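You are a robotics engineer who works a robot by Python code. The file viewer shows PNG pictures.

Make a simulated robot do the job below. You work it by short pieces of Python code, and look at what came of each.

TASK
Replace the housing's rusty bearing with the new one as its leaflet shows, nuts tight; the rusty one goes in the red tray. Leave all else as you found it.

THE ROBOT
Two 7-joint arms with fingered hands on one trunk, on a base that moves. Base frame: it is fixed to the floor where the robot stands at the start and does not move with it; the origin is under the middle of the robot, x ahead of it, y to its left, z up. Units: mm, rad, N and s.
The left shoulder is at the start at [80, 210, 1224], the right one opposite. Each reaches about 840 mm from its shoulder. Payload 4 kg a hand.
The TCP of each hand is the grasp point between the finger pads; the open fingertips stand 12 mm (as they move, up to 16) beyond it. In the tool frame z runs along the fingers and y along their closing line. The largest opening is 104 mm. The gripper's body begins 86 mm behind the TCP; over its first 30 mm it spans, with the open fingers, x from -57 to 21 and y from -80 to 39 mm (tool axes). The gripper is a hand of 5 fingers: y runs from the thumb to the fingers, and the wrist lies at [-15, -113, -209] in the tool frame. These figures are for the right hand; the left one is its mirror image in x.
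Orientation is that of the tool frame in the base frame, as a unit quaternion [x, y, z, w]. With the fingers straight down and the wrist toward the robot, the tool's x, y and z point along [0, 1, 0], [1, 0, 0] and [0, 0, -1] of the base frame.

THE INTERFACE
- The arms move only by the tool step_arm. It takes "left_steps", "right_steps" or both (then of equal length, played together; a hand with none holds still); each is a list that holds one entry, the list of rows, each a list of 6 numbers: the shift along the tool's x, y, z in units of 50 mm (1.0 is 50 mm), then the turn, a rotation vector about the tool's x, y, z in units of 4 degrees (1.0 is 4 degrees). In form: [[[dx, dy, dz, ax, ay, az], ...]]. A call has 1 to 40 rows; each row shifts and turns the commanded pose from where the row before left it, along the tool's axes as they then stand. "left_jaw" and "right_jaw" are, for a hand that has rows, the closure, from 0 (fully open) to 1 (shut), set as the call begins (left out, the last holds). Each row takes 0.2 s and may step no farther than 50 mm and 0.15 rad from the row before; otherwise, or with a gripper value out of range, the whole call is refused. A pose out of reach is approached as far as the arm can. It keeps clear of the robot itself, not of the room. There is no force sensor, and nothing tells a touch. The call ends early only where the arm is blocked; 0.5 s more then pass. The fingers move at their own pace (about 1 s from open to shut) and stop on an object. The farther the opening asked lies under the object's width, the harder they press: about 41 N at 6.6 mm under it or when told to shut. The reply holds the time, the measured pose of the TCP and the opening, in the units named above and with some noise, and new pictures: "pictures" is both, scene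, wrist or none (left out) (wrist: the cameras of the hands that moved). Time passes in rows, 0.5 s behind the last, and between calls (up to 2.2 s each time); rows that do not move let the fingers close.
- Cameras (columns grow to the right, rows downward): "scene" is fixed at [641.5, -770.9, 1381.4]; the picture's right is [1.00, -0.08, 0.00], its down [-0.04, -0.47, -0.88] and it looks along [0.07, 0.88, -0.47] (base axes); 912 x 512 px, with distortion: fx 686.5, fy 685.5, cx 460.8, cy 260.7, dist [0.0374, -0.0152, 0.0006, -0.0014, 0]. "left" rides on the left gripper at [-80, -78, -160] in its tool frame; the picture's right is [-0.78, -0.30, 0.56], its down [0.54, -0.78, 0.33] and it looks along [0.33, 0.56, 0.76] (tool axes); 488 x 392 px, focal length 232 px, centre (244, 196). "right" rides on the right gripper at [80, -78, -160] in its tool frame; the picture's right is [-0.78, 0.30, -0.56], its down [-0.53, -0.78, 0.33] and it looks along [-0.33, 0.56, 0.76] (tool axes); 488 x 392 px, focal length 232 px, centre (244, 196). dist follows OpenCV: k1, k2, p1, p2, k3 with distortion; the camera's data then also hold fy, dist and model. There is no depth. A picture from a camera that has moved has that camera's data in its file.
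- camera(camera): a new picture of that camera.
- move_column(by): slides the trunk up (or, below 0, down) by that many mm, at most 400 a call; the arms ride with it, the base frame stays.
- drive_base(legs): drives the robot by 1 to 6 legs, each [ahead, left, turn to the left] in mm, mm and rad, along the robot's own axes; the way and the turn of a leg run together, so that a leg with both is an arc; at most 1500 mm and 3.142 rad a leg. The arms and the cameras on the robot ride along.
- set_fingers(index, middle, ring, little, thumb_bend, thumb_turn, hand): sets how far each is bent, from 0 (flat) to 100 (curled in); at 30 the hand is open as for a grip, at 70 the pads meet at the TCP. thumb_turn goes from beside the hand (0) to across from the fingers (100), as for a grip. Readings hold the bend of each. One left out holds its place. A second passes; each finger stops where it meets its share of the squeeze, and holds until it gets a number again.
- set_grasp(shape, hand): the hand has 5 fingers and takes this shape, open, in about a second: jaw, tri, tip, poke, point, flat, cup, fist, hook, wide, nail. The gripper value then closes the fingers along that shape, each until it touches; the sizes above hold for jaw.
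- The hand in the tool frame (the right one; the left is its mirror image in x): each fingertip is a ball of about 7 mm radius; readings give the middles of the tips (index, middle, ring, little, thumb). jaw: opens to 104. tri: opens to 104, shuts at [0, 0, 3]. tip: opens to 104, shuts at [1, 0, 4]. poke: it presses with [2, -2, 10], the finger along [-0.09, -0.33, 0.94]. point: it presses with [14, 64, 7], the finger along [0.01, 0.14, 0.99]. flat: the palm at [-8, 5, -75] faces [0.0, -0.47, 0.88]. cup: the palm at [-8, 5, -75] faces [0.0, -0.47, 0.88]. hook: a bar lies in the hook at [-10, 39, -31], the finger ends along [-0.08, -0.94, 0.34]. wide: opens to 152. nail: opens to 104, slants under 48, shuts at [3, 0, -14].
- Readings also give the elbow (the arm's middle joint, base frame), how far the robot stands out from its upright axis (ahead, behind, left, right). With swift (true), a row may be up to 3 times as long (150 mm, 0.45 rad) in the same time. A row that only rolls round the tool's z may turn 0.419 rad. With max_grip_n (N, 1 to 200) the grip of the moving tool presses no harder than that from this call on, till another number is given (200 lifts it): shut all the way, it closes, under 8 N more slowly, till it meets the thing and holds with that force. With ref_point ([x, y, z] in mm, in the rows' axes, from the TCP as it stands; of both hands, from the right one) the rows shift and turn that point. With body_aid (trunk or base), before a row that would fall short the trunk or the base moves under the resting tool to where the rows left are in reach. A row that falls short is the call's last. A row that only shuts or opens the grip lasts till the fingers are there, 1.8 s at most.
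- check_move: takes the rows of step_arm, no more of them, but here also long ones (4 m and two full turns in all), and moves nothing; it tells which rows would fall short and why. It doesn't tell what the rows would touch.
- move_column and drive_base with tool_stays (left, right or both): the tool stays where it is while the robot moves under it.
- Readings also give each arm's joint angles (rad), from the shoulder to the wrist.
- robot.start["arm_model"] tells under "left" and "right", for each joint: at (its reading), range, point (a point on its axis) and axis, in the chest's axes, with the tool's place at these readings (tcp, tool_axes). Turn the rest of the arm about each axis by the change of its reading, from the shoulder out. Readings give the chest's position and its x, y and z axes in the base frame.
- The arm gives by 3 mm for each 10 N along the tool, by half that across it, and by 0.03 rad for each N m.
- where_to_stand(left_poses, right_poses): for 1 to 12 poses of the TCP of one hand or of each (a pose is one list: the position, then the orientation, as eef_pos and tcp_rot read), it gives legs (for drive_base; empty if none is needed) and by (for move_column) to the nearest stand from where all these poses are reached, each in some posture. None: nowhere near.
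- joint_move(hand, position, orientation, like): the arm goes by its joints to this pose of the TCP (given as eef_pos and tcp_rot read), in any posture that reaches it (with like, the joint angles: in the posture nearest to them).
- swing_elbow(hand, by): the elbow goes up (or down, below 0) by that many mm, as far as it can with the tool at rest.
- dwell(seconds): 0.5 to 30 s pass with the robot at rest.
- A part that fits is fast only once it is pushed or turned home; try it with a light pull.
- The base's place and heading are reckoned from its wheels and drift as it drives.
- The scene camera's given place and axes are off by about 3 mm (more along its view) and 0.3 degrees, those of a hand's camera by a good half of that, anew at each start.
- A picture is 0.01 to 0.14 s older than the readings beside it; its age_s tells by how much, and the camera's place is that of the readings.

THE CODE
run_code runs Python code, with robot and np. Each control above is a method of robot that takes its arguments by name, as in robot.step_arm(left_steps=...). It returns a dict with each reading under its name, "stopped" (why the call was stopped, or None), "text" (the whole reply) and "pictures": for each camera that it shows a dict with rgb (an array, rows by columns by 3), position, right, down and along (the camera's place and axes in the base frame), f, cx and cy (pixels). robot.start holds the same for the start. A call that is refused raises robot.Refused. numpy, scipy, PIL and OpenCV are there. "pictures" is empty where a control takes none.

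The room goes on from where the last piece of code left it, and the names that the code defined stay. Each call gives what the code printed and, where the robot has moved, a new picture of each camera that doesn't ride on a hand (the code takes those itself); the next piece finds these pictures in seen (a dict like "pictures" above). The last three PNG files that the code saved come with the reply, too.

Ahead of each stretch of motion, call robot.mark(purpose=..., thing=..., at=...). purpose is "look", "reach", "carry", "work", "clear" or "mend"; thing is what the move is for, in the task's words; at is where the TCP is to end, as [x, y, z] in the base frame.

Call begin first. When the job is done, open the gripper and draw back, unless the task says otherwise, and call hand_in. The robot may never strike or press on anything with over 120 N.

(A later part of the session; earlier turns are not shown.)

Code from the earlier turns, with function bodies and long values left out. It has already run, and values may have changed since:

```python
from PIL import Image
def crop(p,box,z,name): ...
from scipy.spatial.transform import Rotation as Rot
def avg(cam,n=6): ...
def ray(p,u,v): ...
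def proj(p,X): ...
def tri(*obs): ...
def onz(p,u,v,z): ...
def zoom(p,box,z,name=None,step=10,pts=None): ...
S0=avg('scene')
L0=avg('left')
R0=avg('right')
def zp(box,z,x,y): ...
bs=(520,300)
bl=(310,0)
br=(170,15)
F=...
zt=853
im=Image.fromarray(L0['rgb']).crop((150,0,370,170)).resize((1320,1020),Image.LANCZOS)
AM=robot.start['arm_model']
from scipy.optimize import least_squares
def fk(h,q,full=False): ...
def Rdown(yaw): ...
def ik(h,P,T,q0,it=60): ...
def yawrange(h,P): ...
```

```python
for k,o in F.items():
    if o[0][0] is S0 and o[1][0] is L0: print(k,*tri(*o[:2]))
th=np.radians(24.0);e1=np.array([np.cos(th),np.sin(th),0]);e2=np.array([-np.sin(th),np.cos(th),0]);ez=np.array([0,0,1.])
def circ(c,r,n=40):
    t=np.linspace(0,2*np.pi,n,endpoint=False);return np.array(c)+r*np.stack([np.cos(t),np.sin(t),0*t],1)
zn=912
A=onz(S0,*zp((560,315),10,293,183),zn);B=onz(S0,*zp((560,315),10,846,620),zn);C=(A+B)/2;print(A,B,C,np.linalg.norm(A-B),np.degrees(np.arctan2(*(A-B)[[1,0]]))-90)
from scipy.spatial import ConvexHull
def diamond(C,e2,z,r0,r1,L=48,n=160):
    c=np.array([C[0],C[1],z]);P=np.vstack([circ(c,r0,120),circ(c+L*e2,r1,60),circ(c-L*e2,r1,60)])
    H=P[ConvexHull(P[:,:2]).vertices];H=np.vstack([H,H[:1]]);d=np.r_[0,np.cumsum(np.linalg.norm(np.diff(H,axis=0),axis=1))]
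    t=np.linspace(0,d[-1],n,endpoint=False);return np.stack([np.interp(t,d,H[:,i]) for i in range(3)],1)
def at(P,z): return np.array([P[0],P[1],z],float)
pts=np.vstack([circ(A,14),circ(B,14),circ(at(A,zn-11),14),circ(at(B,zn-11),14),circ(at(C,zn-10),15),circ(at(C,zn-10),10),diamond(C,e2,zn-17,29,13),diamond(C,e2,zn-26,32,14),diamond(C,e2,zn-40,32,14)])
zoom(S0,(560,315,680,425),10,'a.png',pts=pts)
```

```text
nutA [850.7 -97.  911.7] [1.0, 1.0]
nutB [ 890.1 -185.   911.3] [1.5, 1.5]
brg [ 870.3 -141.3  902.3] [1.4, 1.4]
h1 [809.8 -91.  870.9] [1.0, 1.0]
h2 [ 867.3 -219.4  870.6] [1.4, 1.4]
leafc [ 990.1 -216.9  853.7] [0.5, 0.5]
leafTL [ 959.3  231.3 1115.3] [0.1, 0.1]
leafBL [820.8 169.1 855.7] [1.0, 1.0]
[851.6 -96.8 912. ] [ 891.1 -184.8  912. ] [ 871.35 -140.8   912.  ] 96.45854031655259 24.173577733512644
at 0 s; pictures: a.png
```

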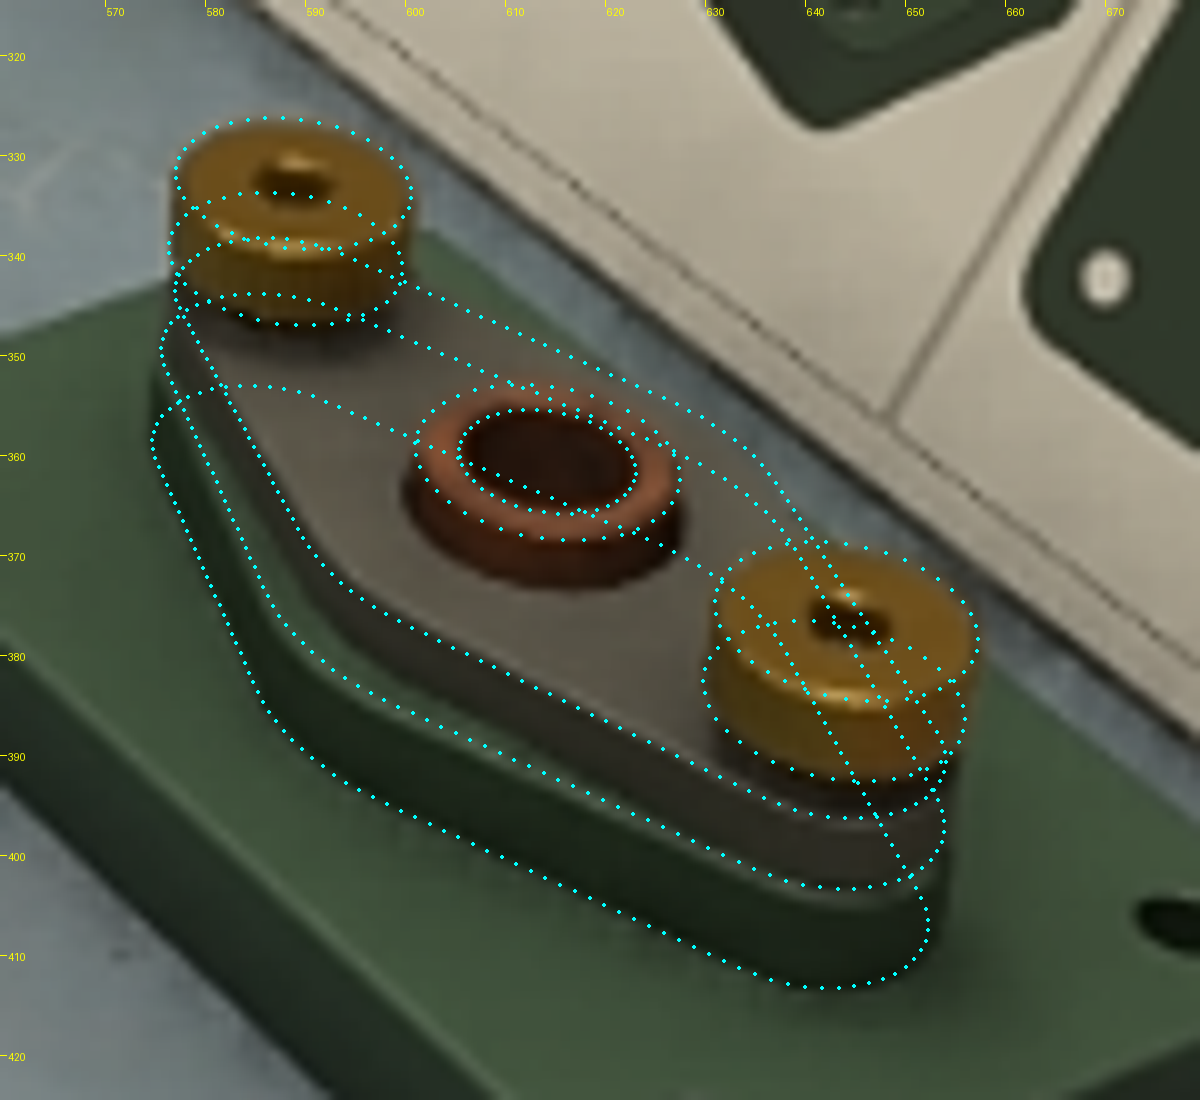

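```python
X,_=tri((S0,638,68),(L0,89,55));print('lever',X@e1,X@e2,X[2],_)
d=265*e1-225*e2;leg=Rot.from_euler('z',-th/2).apply(d)*(th/2)/np.sin(th/2);print(d,leg)
assert X@e1>950
robot.mark(purpose='reach',thing='housing',at=[780,-183,1028])
r=robot.drive_base(legs=[[float(leg[0]),float(leg[1]),float(th)]]);print(r['text'])
```

```text
lever 1000.5451102378406 -182.32082267022452 1150.6 [1.3, 1.3]
[333.60529097 -97.76251755   0.        ] [ 308.23777769 -166.19900063    0.        ]
clock: 2.8
left_eef_pos: [832.2, 233.3, 1067.0]
left_tcp_rot: [0.552, 0.834, -0.001, -0.002]
left_grip_width: 103.5
left_shape: jaw
left_bend: [30.0, 30.0, 30.0, 30.0, 30.0, 97.0]
left_fingertips: [[-5.5, 58.0, 3.1], [11.0, 59.0, 3.8], [28.1, 60.3, -0.2], [42.4, 56.7, -19.0], [-0.1, -58.5, 1.9]]
left_joint angles: [-0.152, 0.929, -0.086, 1.562, -0.07, -1.857, 0.183]
left_elbow: [553.8, 183.3, 1031.2]
right_eef_pos: [855.4, -142.4, 1027.2]
right_tcp_rot: [0.553, 0.833, -0.001, -0.001]
right_grip_width: 103.6
right_shape: jaw
right_bend: [30.0, 30.0, 30.0, 30.0, 30.0, 97.0]
right_fingertips: [[6.9, 58.8, 2.9], [-10.9, 59.4, 4.6], [-28.4, 59.1, 0.0], [-42.8, 57.3, -19.0], [-0.1, -58.5, 1.8]]
right_joint angles: [0.391, 0.59, -0.243, 2.101, 0.244, -2.014, 0.038]
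right_elbow: [645.6, -263.8, 965.4]
trunk travel left (down, up): [-599.0, 241.0]
robot x, y, heading: [341.5, -99.7, 0.402]
stands out: [659.0, 270.0, 283.0, 327.0]
chest position: [343.8, -96.3, 1224.3]
chest axes: [[0.921, 0.3896, -0.0034], [-0.3896, 0.921, 0.0006], [0.0034, 0.0007, 1.0]]
at 3 s; pictures: scene
```

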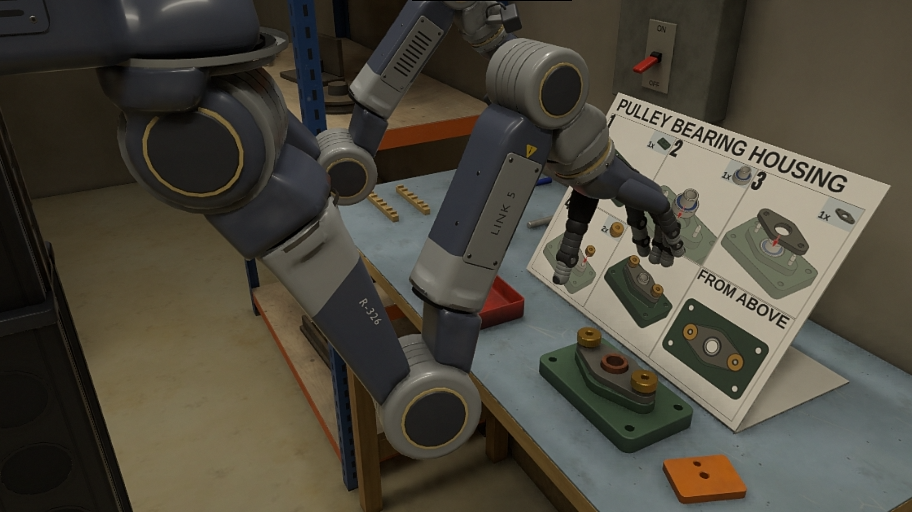

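```python
robot.mark(purpose='reach',thing='nut',at=[891,-185,911])
r=robot.set_grasp(shape='tri',hand='right');print(r['text'])
def avg(cam,n=6):
    rs=[robot.camera(camera=cam) for _ in range(n)];ps=[x['pictures'][cam] for x in rs]
    p=dict(ps[-1]); p['rgb']=np.mean([q['rgb'].astype(float) for q in ps],0).round().astype(np.uint8)
    for k in ['position','right','down','along']: p[k]=np.mean([q[k] for q in ps],0)
    p['keys']=list(rs[0].keys());p['rs']=[{k:v for k,v in x.items() if k!='pictures'} for x in rs]
    return p
R1=avg('right');L1=avg('left');S1=avg('scene')
print(R1['keys'],R1['rs'][0])
zoom(R1,(0,0,488,392),3,'a.png',step=20);zoom(L1,(0,0,488,392),3,'b.png',step=20);zoom(S1,(520,150,720,330),6,'c.png')
```

```text
clock: 3.7
left_eef_pos: [831.4, 232.5, 1067.5]
left_tcp_rot: [0.552, 0.834, 0.0, -0.001]
left_grip_width: 103.5
left_shape: jaw
left_bend: [30.0, 30.0, 30.0, 30.0, 30.0, 97.0]
left_fingertips: [[-5.5, 58.0, 3.1], [11.0, 59.0, 3.8], [28.1, 60.3, -0.2], [42.4, 56.7, -19.0], [-0.1, -58.5, 1.9]]
left_joint angles: [-0.152, 0.929, -0.086, 1.564, -0.07, -1.857, 0.183]
left_elbow: [553.8, 183.3, 1031.2]
right_eef_pos: [853.6, -141.2, 1028.7]
right_tcp_rot: [0.553, 0.833, 0.0, 0.0]
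right_grip_width: 102.1
right_shape: tri
right_bend: [31.0, 30.0, 92.0, 92.0, 30.0, 97.0]
right_fingertips: [[8.2, 57.8, 3.7], [-9.8, 59.6, 3.9], [-24.5, -8.0, -50.5], [-37.1, -9.1, -54.9], [-0.4, -60.0, 1.7]]
right_joint angles: [0.391, 0.59, -0.243, 2.101, 0.244, -2.014, 0.038]
right_elbow: [645.6, -263.8, 965.4]
trunk travel left (down, up): [-599.0, 241.0]
robot x, y, heading: [341.6, -99.8, 0.402]
stands out: [658.0, 270.0, 283.0, 327.0]
chest position: [342.9, -97.0, 1223.8]
chest axes: [[0.921, 0.3896, -0.0026], [-0.3896, 0.921, 0.0004], [0.0026, 0.0006, 1.0]]
['stopped', 'text', 'taken', 'pictures'] {'stopped': None, 'text': 'taken', 'taken': ''}
at 4 s; pictures: scene, a.png, b.png, c.png
```

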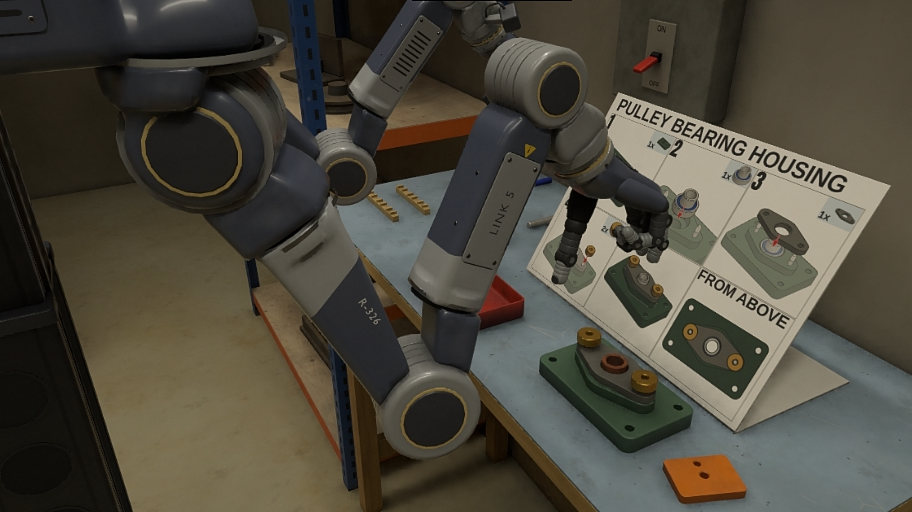

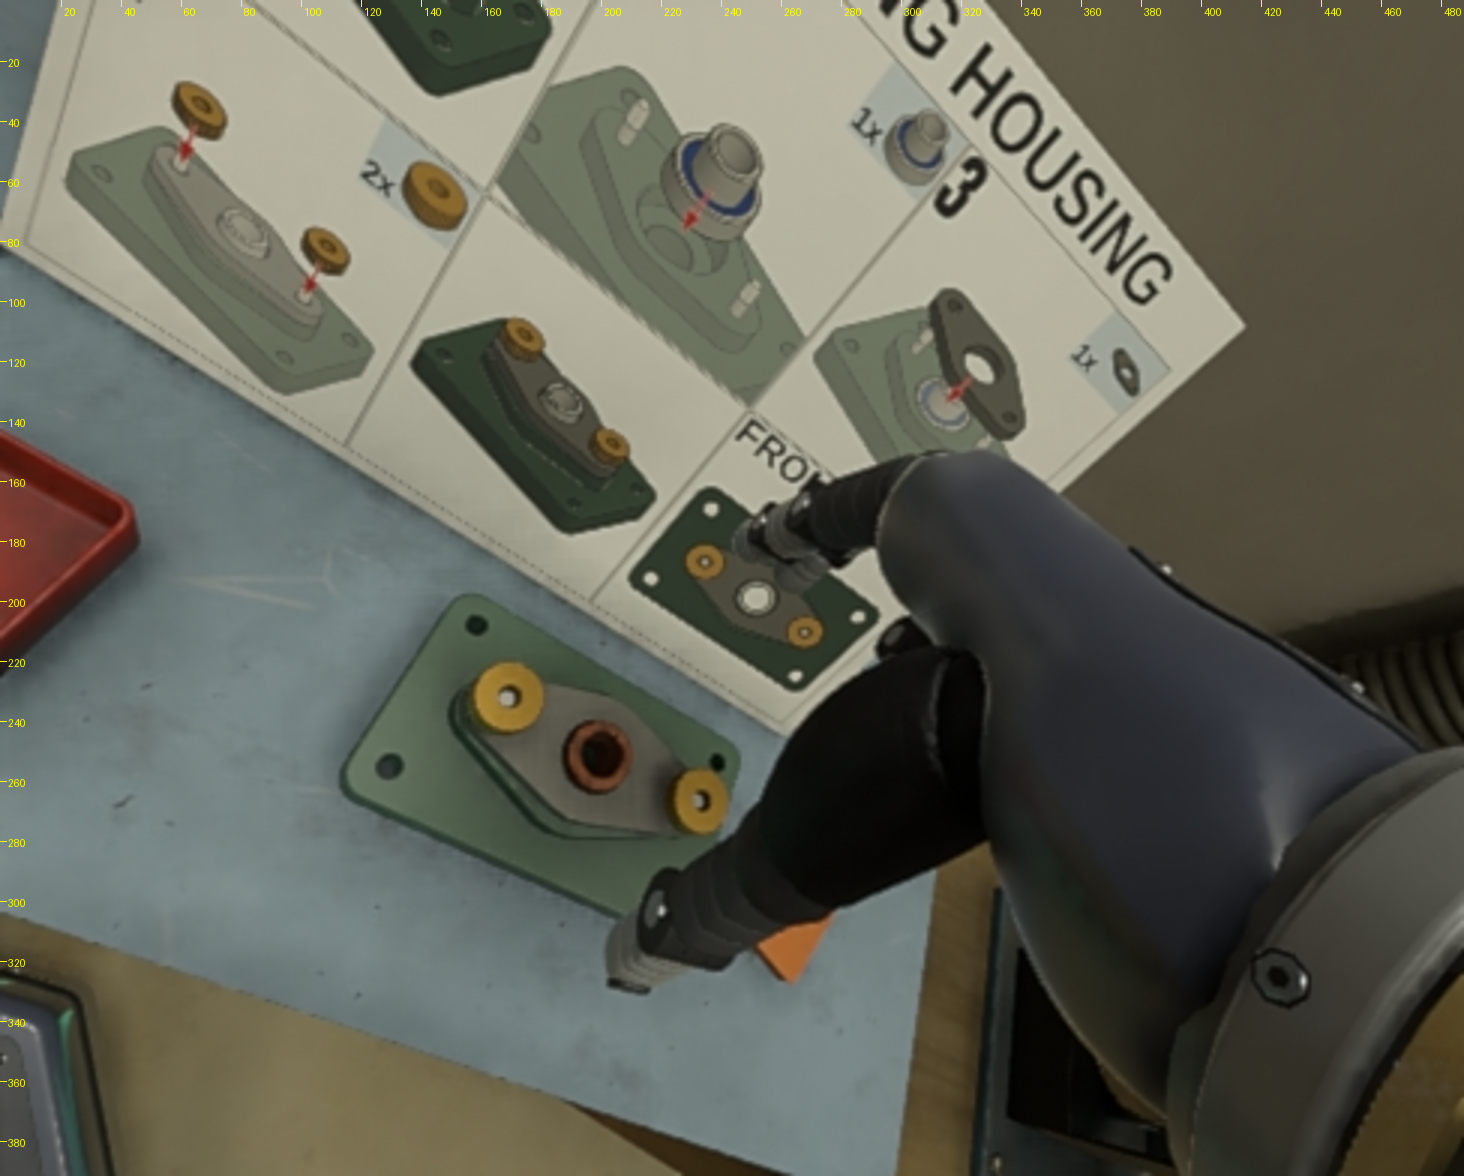

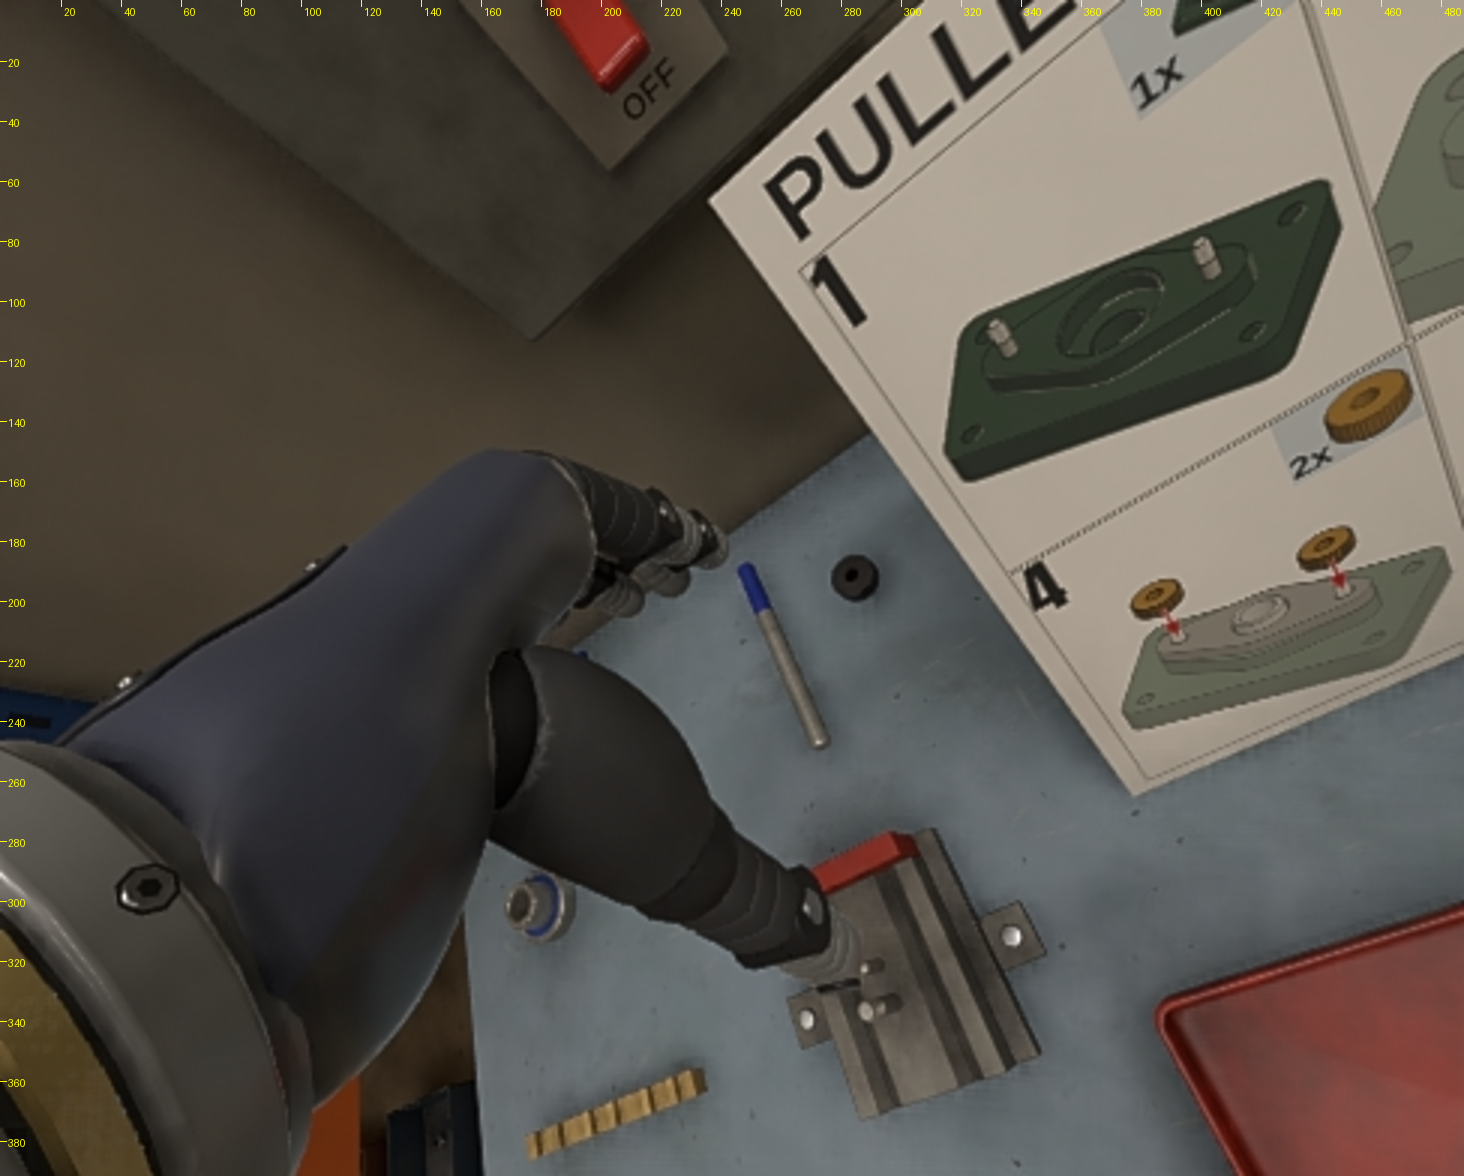

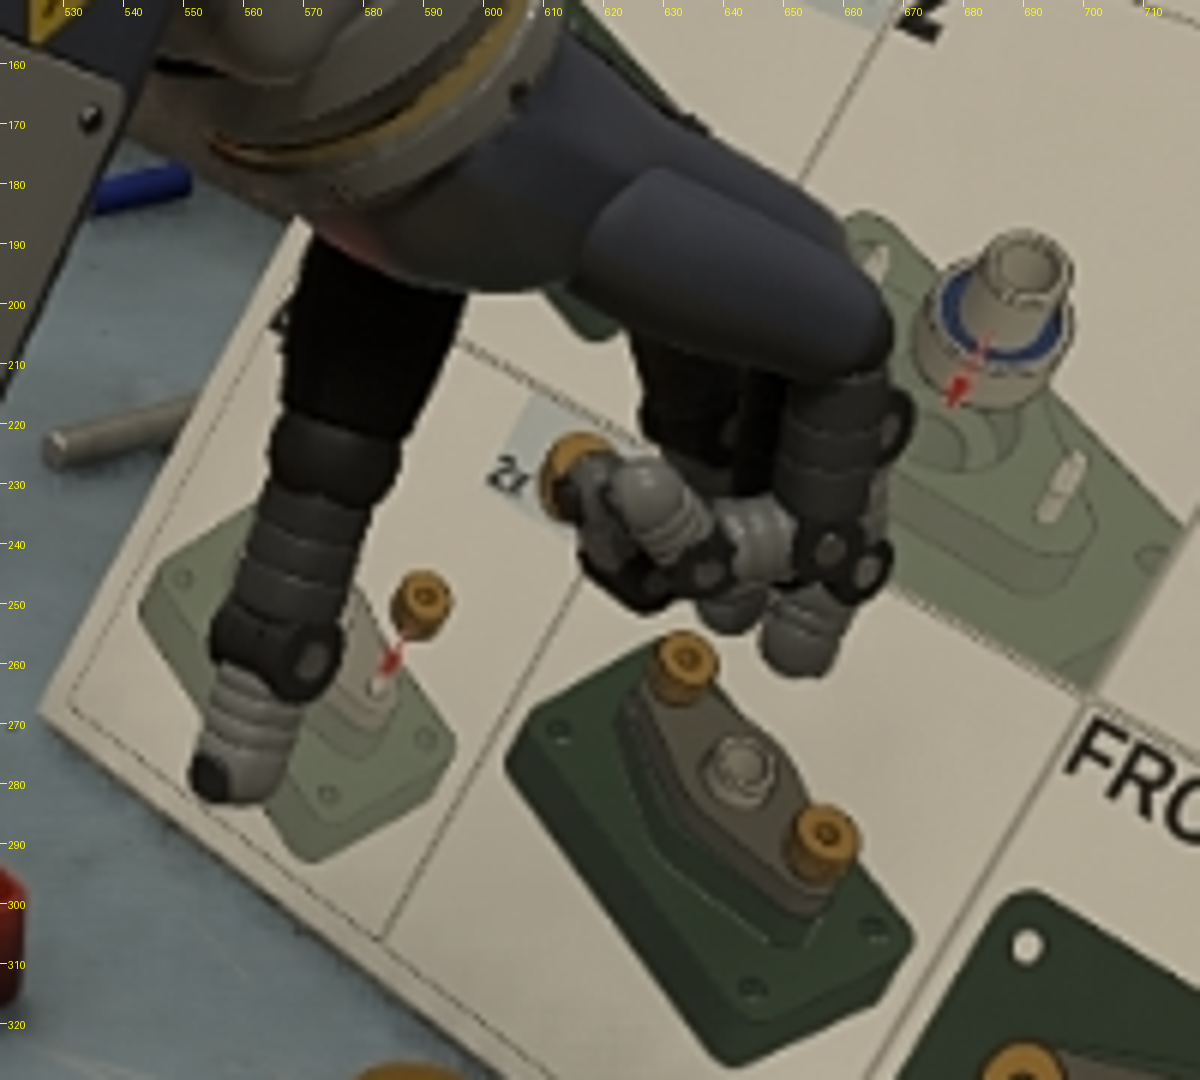

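```python
ps=[robot.camera(camera='right')['pictures']['right'] for _ in range(5)]
print(np.array([p['position'] for p in ps]),np.array([p['along'] for p in ps]))
zoom(R1,(105,155,300,335),7,'a.png')
zoom(S1,(655,290,780,405),9,'b.png')
zoom(L1,(150,270,400,392),6,'c.png')
```

```text
[[ 750.6 -100.5 1188.3]
 [ 750.6 -100.5 1188.3]
 [ 750.6 -100.5 1188.3]
 [ 750.6 -100.5 1188.3]
 [ 750.6 -100.5 1188.3]] [[ 0.6409 -0.0909 -0.7623]
 [ 0.6409 -0.0909 -0.7623]
 [ 0.6409 -0.0909 -0.7623]
 [ 0.6409 -0.0909 -0.7623]
 [ 0.6409 -0.0909 -0.7623]]
at 4 s; pictures: a.png, b.png, c.png
```

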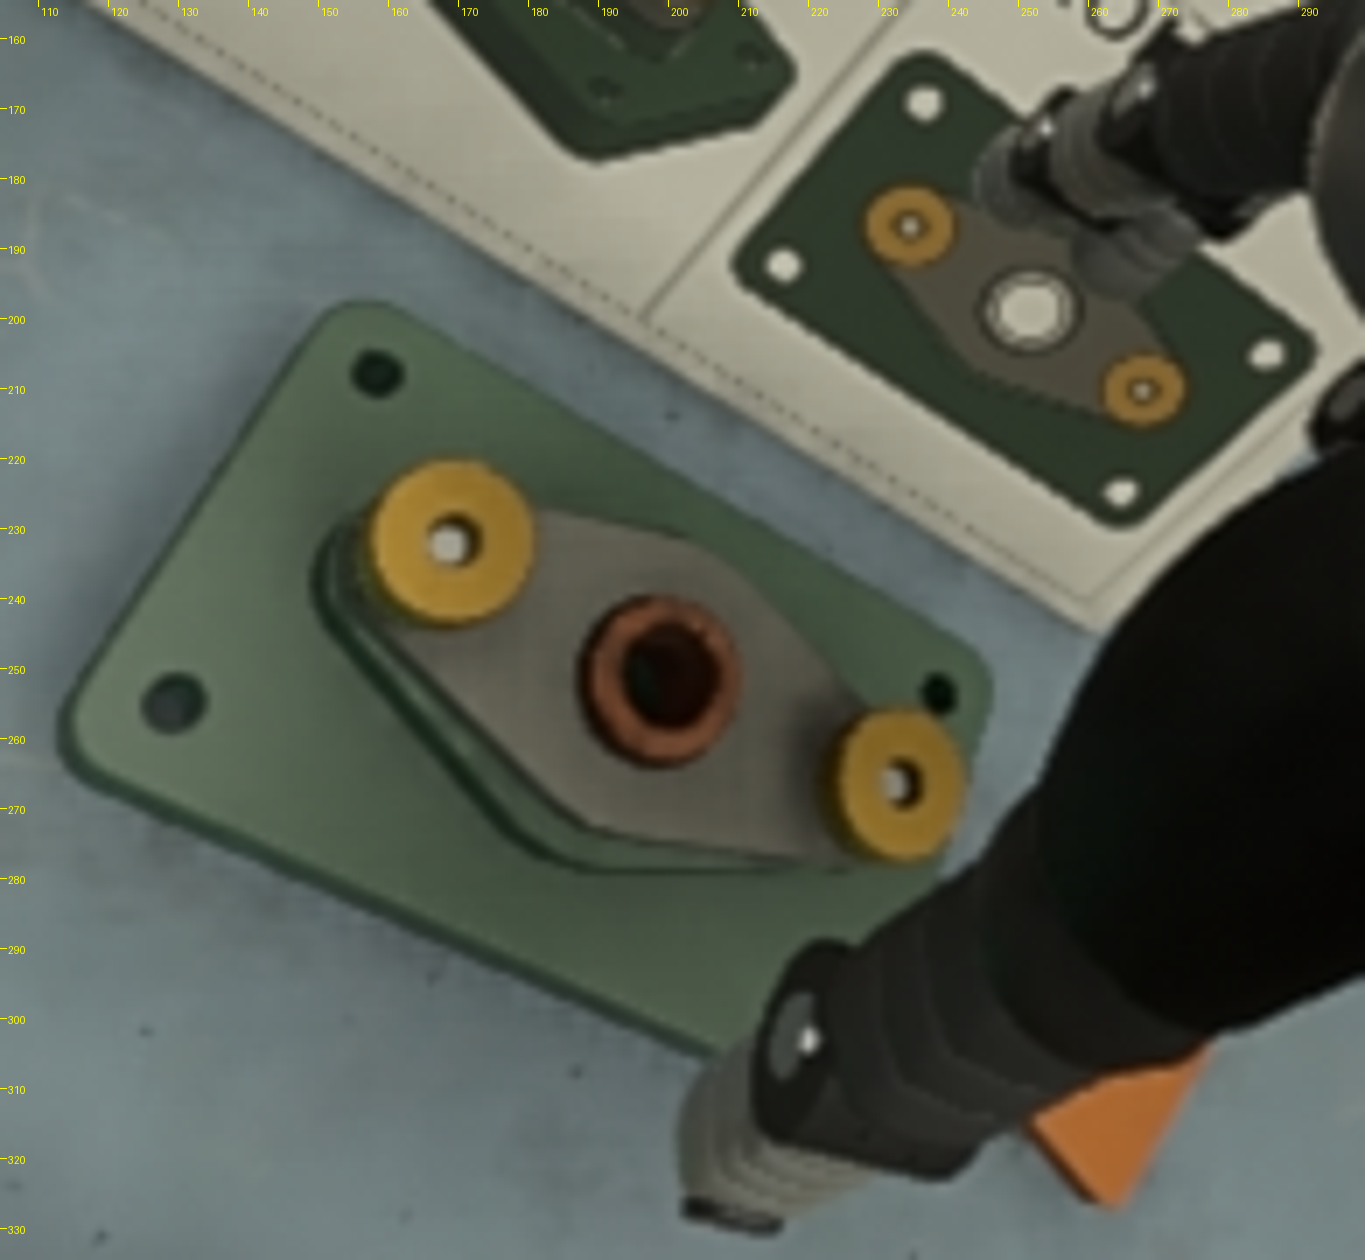

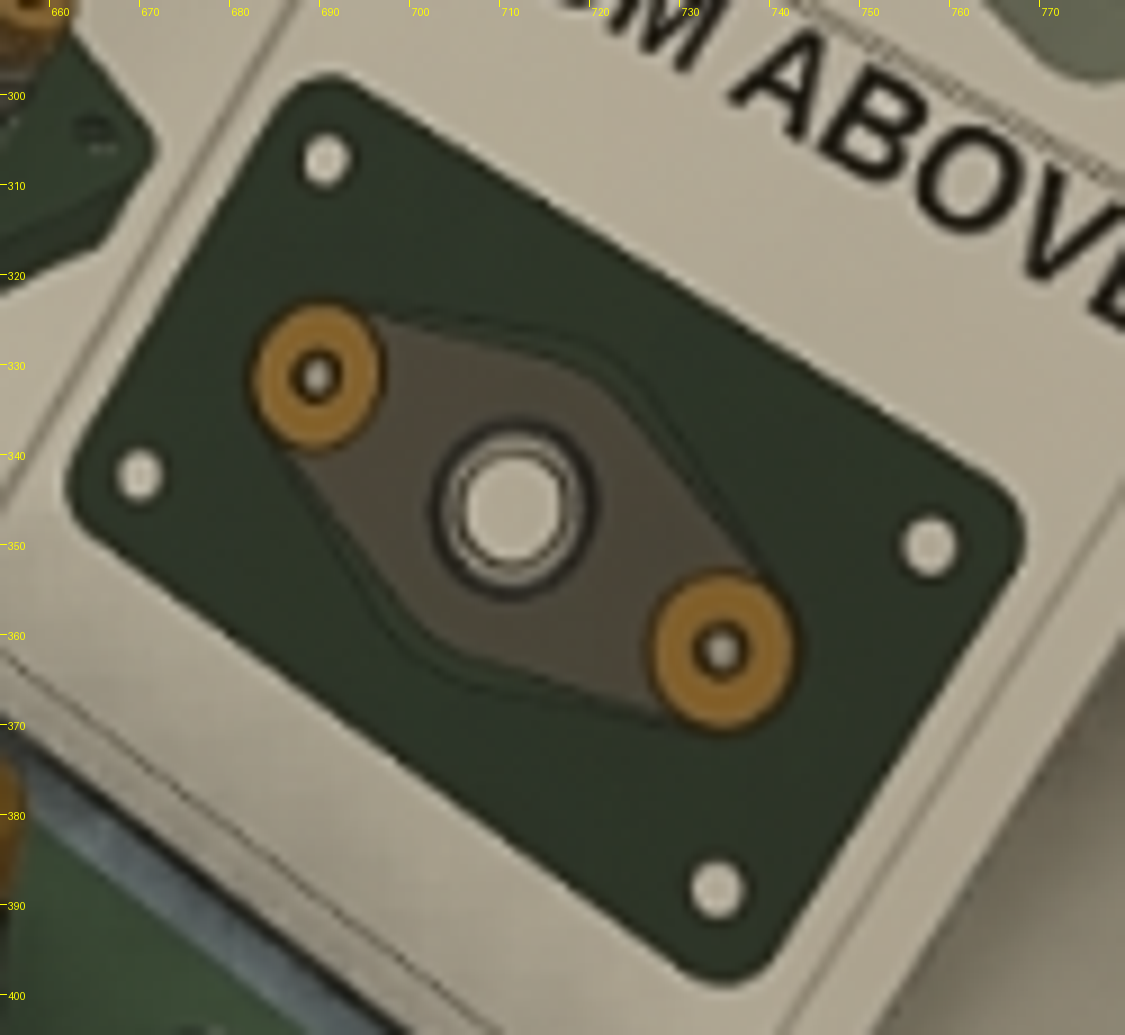

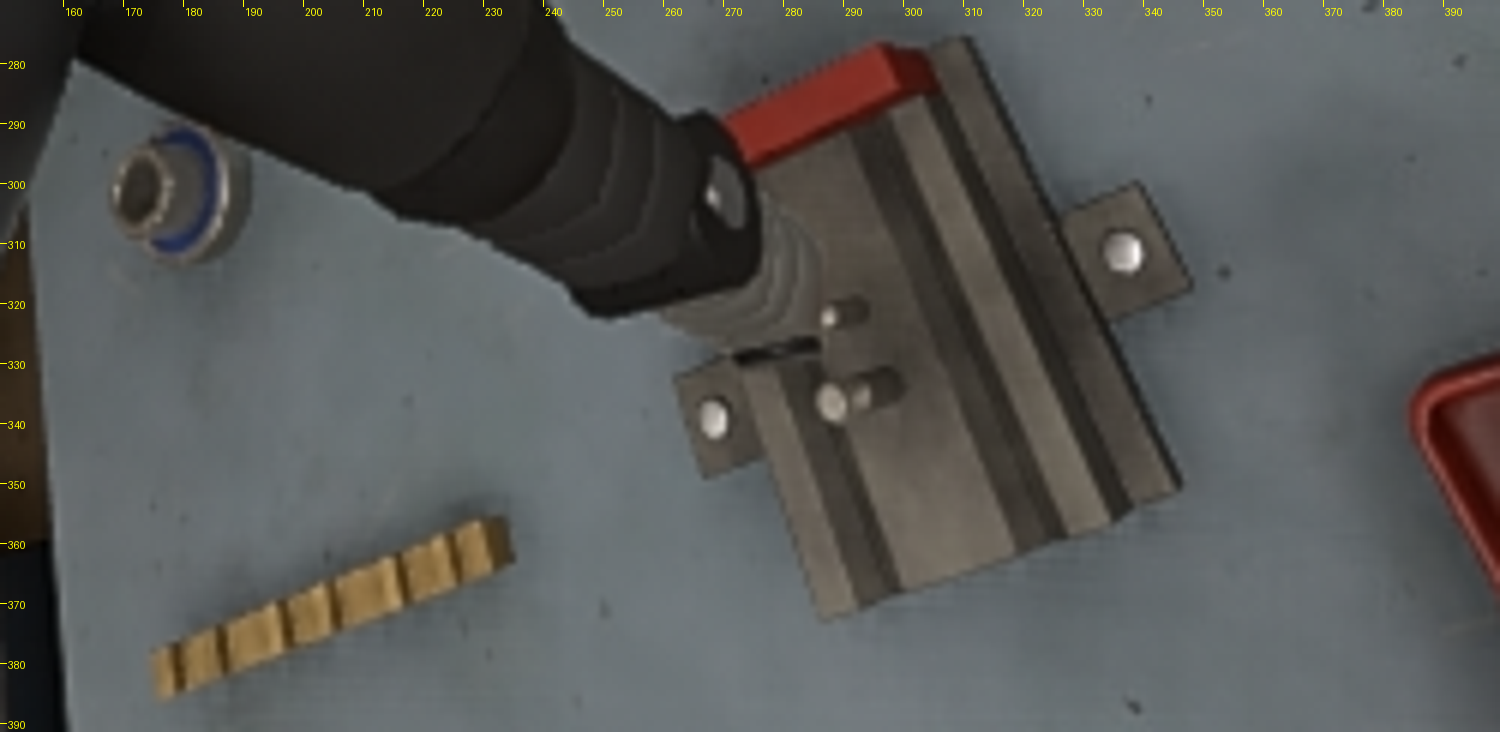

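```python
b1=(105,155);b2=(655,290);b3=(150,270);b4=(560,315);b5=(350,150)
V={'S':(S0,'scene',0),'L0':(L0,'left',0),'R0':(R0,'right',0),'R1':(R1,'right',1),'L1':(L1,'left',1)}
O={ 'S':dict(nutA=zp(b4,10,293,184),nutB=zp(b4,10,847,622),brg=zp(b4,10,549,459),h1=zp(bs,5,163,296),h2=zp(bs,5,547,640),h4=zp(bs,5,791,537),
    d1=zp(b2,9,326,160),d2=zp(b2,9,140,474),d3=zp(b2,9,930,546),d4=zp(b2,9,717,889),dc=zp(b2,9,513,509),dn1=zp(b2,9,317,376),dn2=zp(b2,9,722,650),
    TL=(617.6,92.3),TR=(890,185),BL=zp((520,150),6,37,710),BR=zp(bs,5,1079,665),screw=zp(b5,6,800,617),new=zp((440,160),20,480,240),pin=zp(b5,6,675,375)),
 'L0':dict(nutA=zp(bl,9,338,514),nutB=zp(bl,9,668,68),brg=zp(bl,9,511,335),h1=zp(bl,9,471,800),h2=zp(bl,9,947,166),h3=zp(bl,9,168,736),d2=zp(bl,9,86,402),dc=zp(bl,9,156,118),dn1=zp(bl,9,56,252),BR=zp(bl,9,549,48),BL=zp((100,130),5,735,220),screw=zp((100,130),5,668,402),TL=(112.7,74.5)),
 'R0':dict(nutA=zp(br,10,411,186),nutB=zp(br,10,820,427),brg=zp(br,10,598,352),h1=zp(br,10,216,423),h2=zp(br,10,803,722),h3=zp(br,10,230,185),d2=zp(br,10,524,78),d4=zp(br,10,881,311),d3=zp(br,10,986,86),dc=zp(br,10,762,82),dn2=zp(br,10,882,163)),
 'R1':dict(nutA=zp(b1,7,454,540),nutB=zp(b1,7,902,784),brg=zp(b1,7,669,677),h1=zp(b1,7,174,703),h3=zp(b1,7,377,374),h4=zp(b1,7,938,693),d1=zp(b1,7,924,103),d2=zp(b1,7,784,265),d3=zp(b1,7,1267,354),d4=zp(b1,7,1121,492),dc=zp(b1,7,1030,310),dn1=zp(b1,7,910,226),dn2=zp(b1,7,1143,390),TR=zp((0,0),3,1247,326)),
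 'L1':dict(TL=zp((0,0),3,707,201),BL=zp((0,0),3,1135,796),screw=zp(b3,6,1123,252),new=zp(b3,6,143,191),pin=zp(b3,6,832,402))}
def pose(r,h): return np.array(r[h+'_eef_pos']),Rot.from_quat(r[h+'_tcp_rot']).as_matrix()
P1,T1=pose(r,'right')
KN=[('S',P1+T1@np.array(r['right_fingertips'][4]),zp((520,150),6,237,762),1.0),('S',P1+T1@np.array(r['right_fingertips'][1]),zp((520,150),6,797,642),1.0),
    ('R1',P1+T1@np.array(r['right_fingertips'][4]),zp(b1,7,750,1130),1.5),('R1',P1+T1@np.array(r['right_fingertips'][0]),zp(b1,7,1022,178),1.5)]
SAMEZ=[('nutA','nutB'),('h1','h2'),('h1','h3'),('h1','h4'),('BL','BR'),('TL','TR')]
def corr(p,c,G=None):
    Rm=np.stack([p['right'],p['down'],p['along']],1);U,_,Vt=np.linalg.svd(Rm);Rm=U@Vt
    pos=p['position']+Rm@c[:3];Rm=Rm@Rot.from_rotvec(c[3:]).as_matrix()
    if G is not None:
        Rz=Rot.from_euler('z',G[2]).as_matrix();o=np.array([340,-100,0.]);pos=Rz@(pos-o)+o+[G[0],G[1],0];Rm=Rz@Rm
    q=dict(p);q.update(position=pos,right=Rm[:,0],down=Rm[:,1],along=Rm[:,2]);return q
def BA(verbose=True):
    global CAL,PT,CV,GG
    names=sorted({k for o in O.values() for k in o});vs=list(V)
    X0=np.array([tri(*[(V[v][0],*O[v][n]) for v in vs if n in O[v]])[0] for n in names])
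    def unpack(x):
        G=x[:3];cal=dict(scene=x[3:9],left=x[9:15],right=x[15:21]);nz=x[21:21+6*len(vs)].reshape(-1,6);X=dict(zip(names,x[21+6*len(vs):].reshape(-1,3)))
        cv={v:corr(V[v][0],cal[V[v][1]]+nz[i],G if V[v][2]==0 else None) for i,v in enumerate(vs)}
        return G,cal,nz,X,cv
    def res(x):
        G,cal,nz,X,cv=unpack(x)
        o=[G/[8,8,.015],cal['scene']/[3,3,5,.005,.005,.005],cal['left']/([1.7]*3+[.0035]*3),cal['right']/([1.7]*3+[.0035]*3),(nz/([.6]*3+[.002]*3)).ravel()]
        for v in vs:
            ns=list(O[v]);o.append(((proj(cv[v],np.array([X[n] for n in ns]))-np.array([O[v][n] for n in ns]))/.35).ravel())
        for v,P,uv,sg in KN:o.append((proj(cv[v],P)[0]-uv)/sg)
        o.append([(X[a][2]-X[b][2])/.2 for a,b in SAMEZ])
        return np.concatenate(o)
    s=least_squares(res,np.r_[np.zeros(21+6*len(vs)),X0.ravel()],x_scale='jac',loss='soft_l1')
    GG,CAL,nz,PT,CV=unpack(s.x)
    if verbose:
        print('rms',np.sqrt(np.mean(s.fun**2)),'G',GG.round(4));print({k:v.round(4) for k,v in CAL.items()})
        for n in names:print(n,PT[n].round(1),end='; ')
        print([ (proj(CV[v],P)[0]-uv).round(1) for v,P,uv,sg in KN])
np.set_printoptions(suppress=True,linewidth=160)
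BA()
print(np.linalg.norm(PT['nutA']-PT['nutB']))
```

```text
rms 0.4330921699894801 G [ 3.3996 -1.5831 -0.0182]
{'scene': array([ 0.4615,  0.1307,  2.5244,  0.0014,  0.0004, -0.0005]), 'left': array([-1.3552, -0.0119,  1.9882,  0.0016, -0.0008, -0.0032]), 'right': array([-0.5732, -0.2205,  1.8754, -0.0024, -0.0006,  0.0001])}
BL [831.2 162.1 855.5]; BR [ 992.1 -228.5  855.5]; TL [ 968.4  219.4 1117.7]; TR [1129.3 -170.  1117.7]; brg [ 874.8 -150.3  902.9]; d1 [984.1 -93.5 933.2]; d2 [ 961.  -103.   889.6]; d3 [1022.7 -186.2  933.1]; d4 [ 999.4 -195.9  889.4]; dc [ 991.9 -144.7  911.2]; dn1 [ 978.5 -112.9  911.5]; dn2 [1005.  -176.6  911.4]; h1 [815.3 -99.2 872. ]; h2 [ 870.4 -228.3  872. ]; h3 [880.1 -71.7 872. ]; h4 [ 935.3 -200.7  872. ]; new [770.2 529.3 882.4]; nutA [ 856.  -105.8  912.4]; nutB [ 893.7 -194.5  912.4]; pin [740.7 273.5 907.9]; screw [770.7 222.3 856.5]; [array([ 0.5, -0.1]), array([0.5, 0. ]), array([-1.4, -1. ]), array([-1.8,  0.5])]
96.35352652386901
at 4 s; pictures: none, as the robot has not moved
```

```python
HY=23.03
E1=np.array([np.cos(np.radians(HY)),np.sin(np.radians(HY)),0]);E2=np.array([-E1[1],E1[0],0])
NA=PT['nutA'].copy();NB=PT['nutB'].copy();HC=(NA+NB)/2
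def Ry(y): return Rdown(HY+y)
CMD={'right':(np.array([854.4,-141.7,1028.1]),Ry(0)),'left':(np.array([831.8,232.9,1067.4]),Ry(0))}
def rows_for(h,poses,start=None):
    p,R=start or CMD[h];rows=[]
    for P,T in poses:
        rows.append([float(x) for x in np.r_[R.T@(P-p)/50,np.degrees(Rot.from_matrix(R.T@T).as_rotvec())/4]]);p,R=np.array(P,float),T
    return rows
def line(a,b,step=35,rs=8,n=None):
    (p,R),(P,T)=a,b;P=np.array(P,float);w=Rot.from_matrix(R.T@T).as_rotvec()
    n=n or max(1,int(np.ceil(max(np.linalg.norm(P-p)/step,np.degrees(np.linalg.norm(w))/rs)-1e-6)))
    return [(p+(P-p)*k/n,R@Rot.from_rotvec(w*k/n).as_matrix()) for k in range(1,n+1)]
for N in (NA,NB):
  for sg in (-1,1):
    ps=[(at(N,915),Ry(0))]+[(at(N,915),Ry(sg*y)) for y in range(10,200,10)]
    c=robot.check_move(right_steps=[rows_for('right',ps)]);print(sg,c['text'])
```

```text
-1 every row is in reach
right fingertips at the last pose, as now bent (base frame): [[799.0, -127.0, 913.0], [795.0, -111.0, 912.0], [857.0, -80.0, 966.0], [855.0, -69.0, 971.0], [913.0, -93.0, 914.0]]
1 every row is in reach
right fingertips at the last pose, as now bent (base frame): [[810.0, -145.0, 913.0], [800.0, -131.0, 912.0], [847.0, -81.0, 966.0], [842.0, -71.0, 971.0], [905.0, -74.0, 914.0]]
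-1 every row is in reach
right fingertips at the last pose, as now bent (base frame): [[837.0, -216.0, 913.0], [832.0, -200.0, 912.0], [894.0, -169.0, 966.0], [892.0, -157.0, 971.0], [950.0, -182.0, 914.0]]
1 every row is in reach
right fingertips at the last pose, as now bent (base frame): [[847.0, -234.0, 913.0], [837.0, -220.0, 912.0], [885.0, -170.0, 966.0], [879.0, -159.0, 971.0], [942.0, -163.0, 914.0]]
at 4 s; pictures: scene
```

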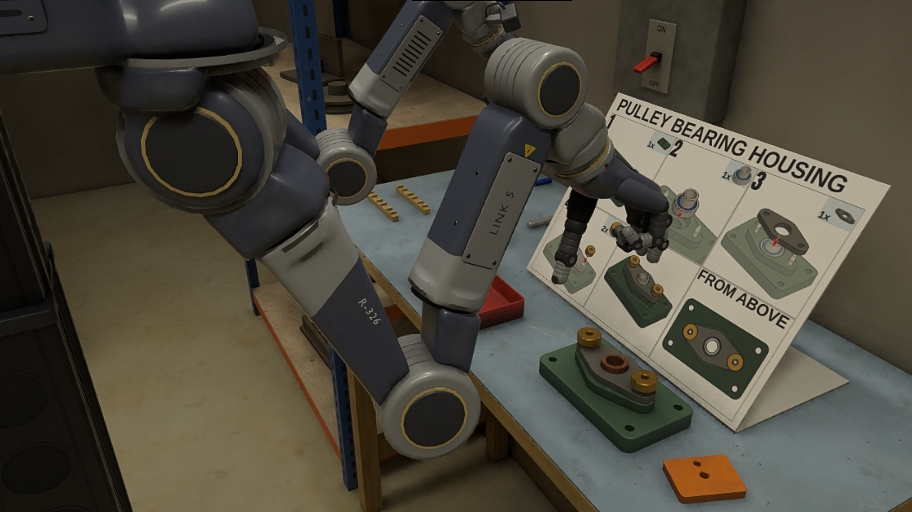

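```python
LOG=[]
def play(h,poses,jaw=None,grip=None,show=True,**kw):
    a={h+'_steps':[rows_for(h,poses)]}
    if jaw is not None:a[h+'_jaw']=float(jaw)
    if grip is not None:a['max_grip_n']=grip
    r=robot.step_arm(**a,**kw);CMD[h]=(np.array(poses[-1][0],float),poses[-1][1])
    return report(h,r,show)
def report(h,r,show=True):
    global LAST;LAST=r
    P,T=pose(r,h);er=np.degrees(Rot.from_matrix(T@CMD[h][1].T).as_rotvec());LOG.append((h,CMD[h],P,T,r))
    if show or r['stopped']:print(h,'t',r['clock'],'pos',P,'err',(P-CMD[h][0]).round(1),'rot',er.round(2),'w',r[h+'_grip_width'],'tips',[r[h+'_fingertips'][i] for i in (0,1,4)],'STOP '+str(r['stopped']) if r['stopped'] else '')
    return r
def cam(c,n=5):
    p=avg(c,n);q=corr(p,CAL[c],GG if c=='scene' else None);q['raw']=p;return q
def J(w): return 1-w/104
robot.mark(purpose='reach',thing='left nut',at=at(NA,915).tolist())
r=play('right',line(CMD['right'],(at(NA,945),Ry(-90))),jaw=J(42))
print(r['text'])
R2=cam('right');S2=cam('scene')
def nutpts(N,z=912.4): return np.vstack([circ(at(N,z),14,24),at(N,z)])
zoom(R2,(120,130,380,340),5,'a.png',pts=np.vstack([nutpts(NA),nutpts(NB)]));zoom(S2,(500,230,700,420),6,'b.png',pts=np.vstack([nutpts(NA),nutpts(NB)]))
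```

```text
right t 7.2 pos [ 855.  -107.7  945.9] err [-1.  -1.9  0.9] rot [ 0.09  0.14 -0.3 ] w 42.6 tips [[9.8, 27.8, 4.3], [-7.5, 28.2, 3.6], [-0.3, -29.1, 3.8]] 
clock: 7.2
left_eef_pos: [831.7, 232.7, 1068.0]
left_tcp_rot: [0.552, 0.834, 0.0, -0.001]
left_grip_width: 103.5
left_shape: jaw
left_bend: [30.0, 30.0, 30.0, 30.0, 30.0, 97.0]
left_fingertips: [[-5.5, 58.0, 3.1], [11.0, 59.0, 3.8], [28.1, 60.3, -0.2], [42.4, 56.7, -19.0], [-0.1, -58.5, 1.9]]
left_joint angles: [-0.152, 0.927, -0.086, 1.564, -0.07, -1.857, 0.183]
left_elbow: [553.8, 183.3, 1031.2]
right_eef_pos: [855.0, -107.7, 945.9]
right_tcp_rot: [0.98, 0.197, -0.001, -0.001]
right_grip_width: 42.6
right_shape: tri
right_bend: [54.0, 54.0, 95.0, 96.0, 53.0, 100.0]
right_fingertips: [[9.8, 27.8, 4.3], [-7.5, 28.2, 3.6], [-25.1, -6.7, -54.9], [-36.0, -8.1, -61.0], [-0.3, -29.1, 3.8]]
right_joint angles: [-0.686, 0.677, 0.559, 1.576, -1.134, -2.021, 1.215]
right_elbow: [568.2, -97.9, 980.5]
right joints allow a turn about the tool's z of: [1.92, -2.443]
trunk travel left (down, up): [-599.0, 241.0]
robot x, y, heading: [341.5, -99.8, 0.402]
stands out: [658.0, 270.0, 284.0, 301.0]
chest position: [342.2, -94.6, 1225.1]
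chest axes: [[0.921, 0.3896, -0.0029], [-0.3896, 0.921, -0.0002], [0.0026, 0.0013, 1.0]]
at 7 s; pictures: scene, a.png, b.png
```

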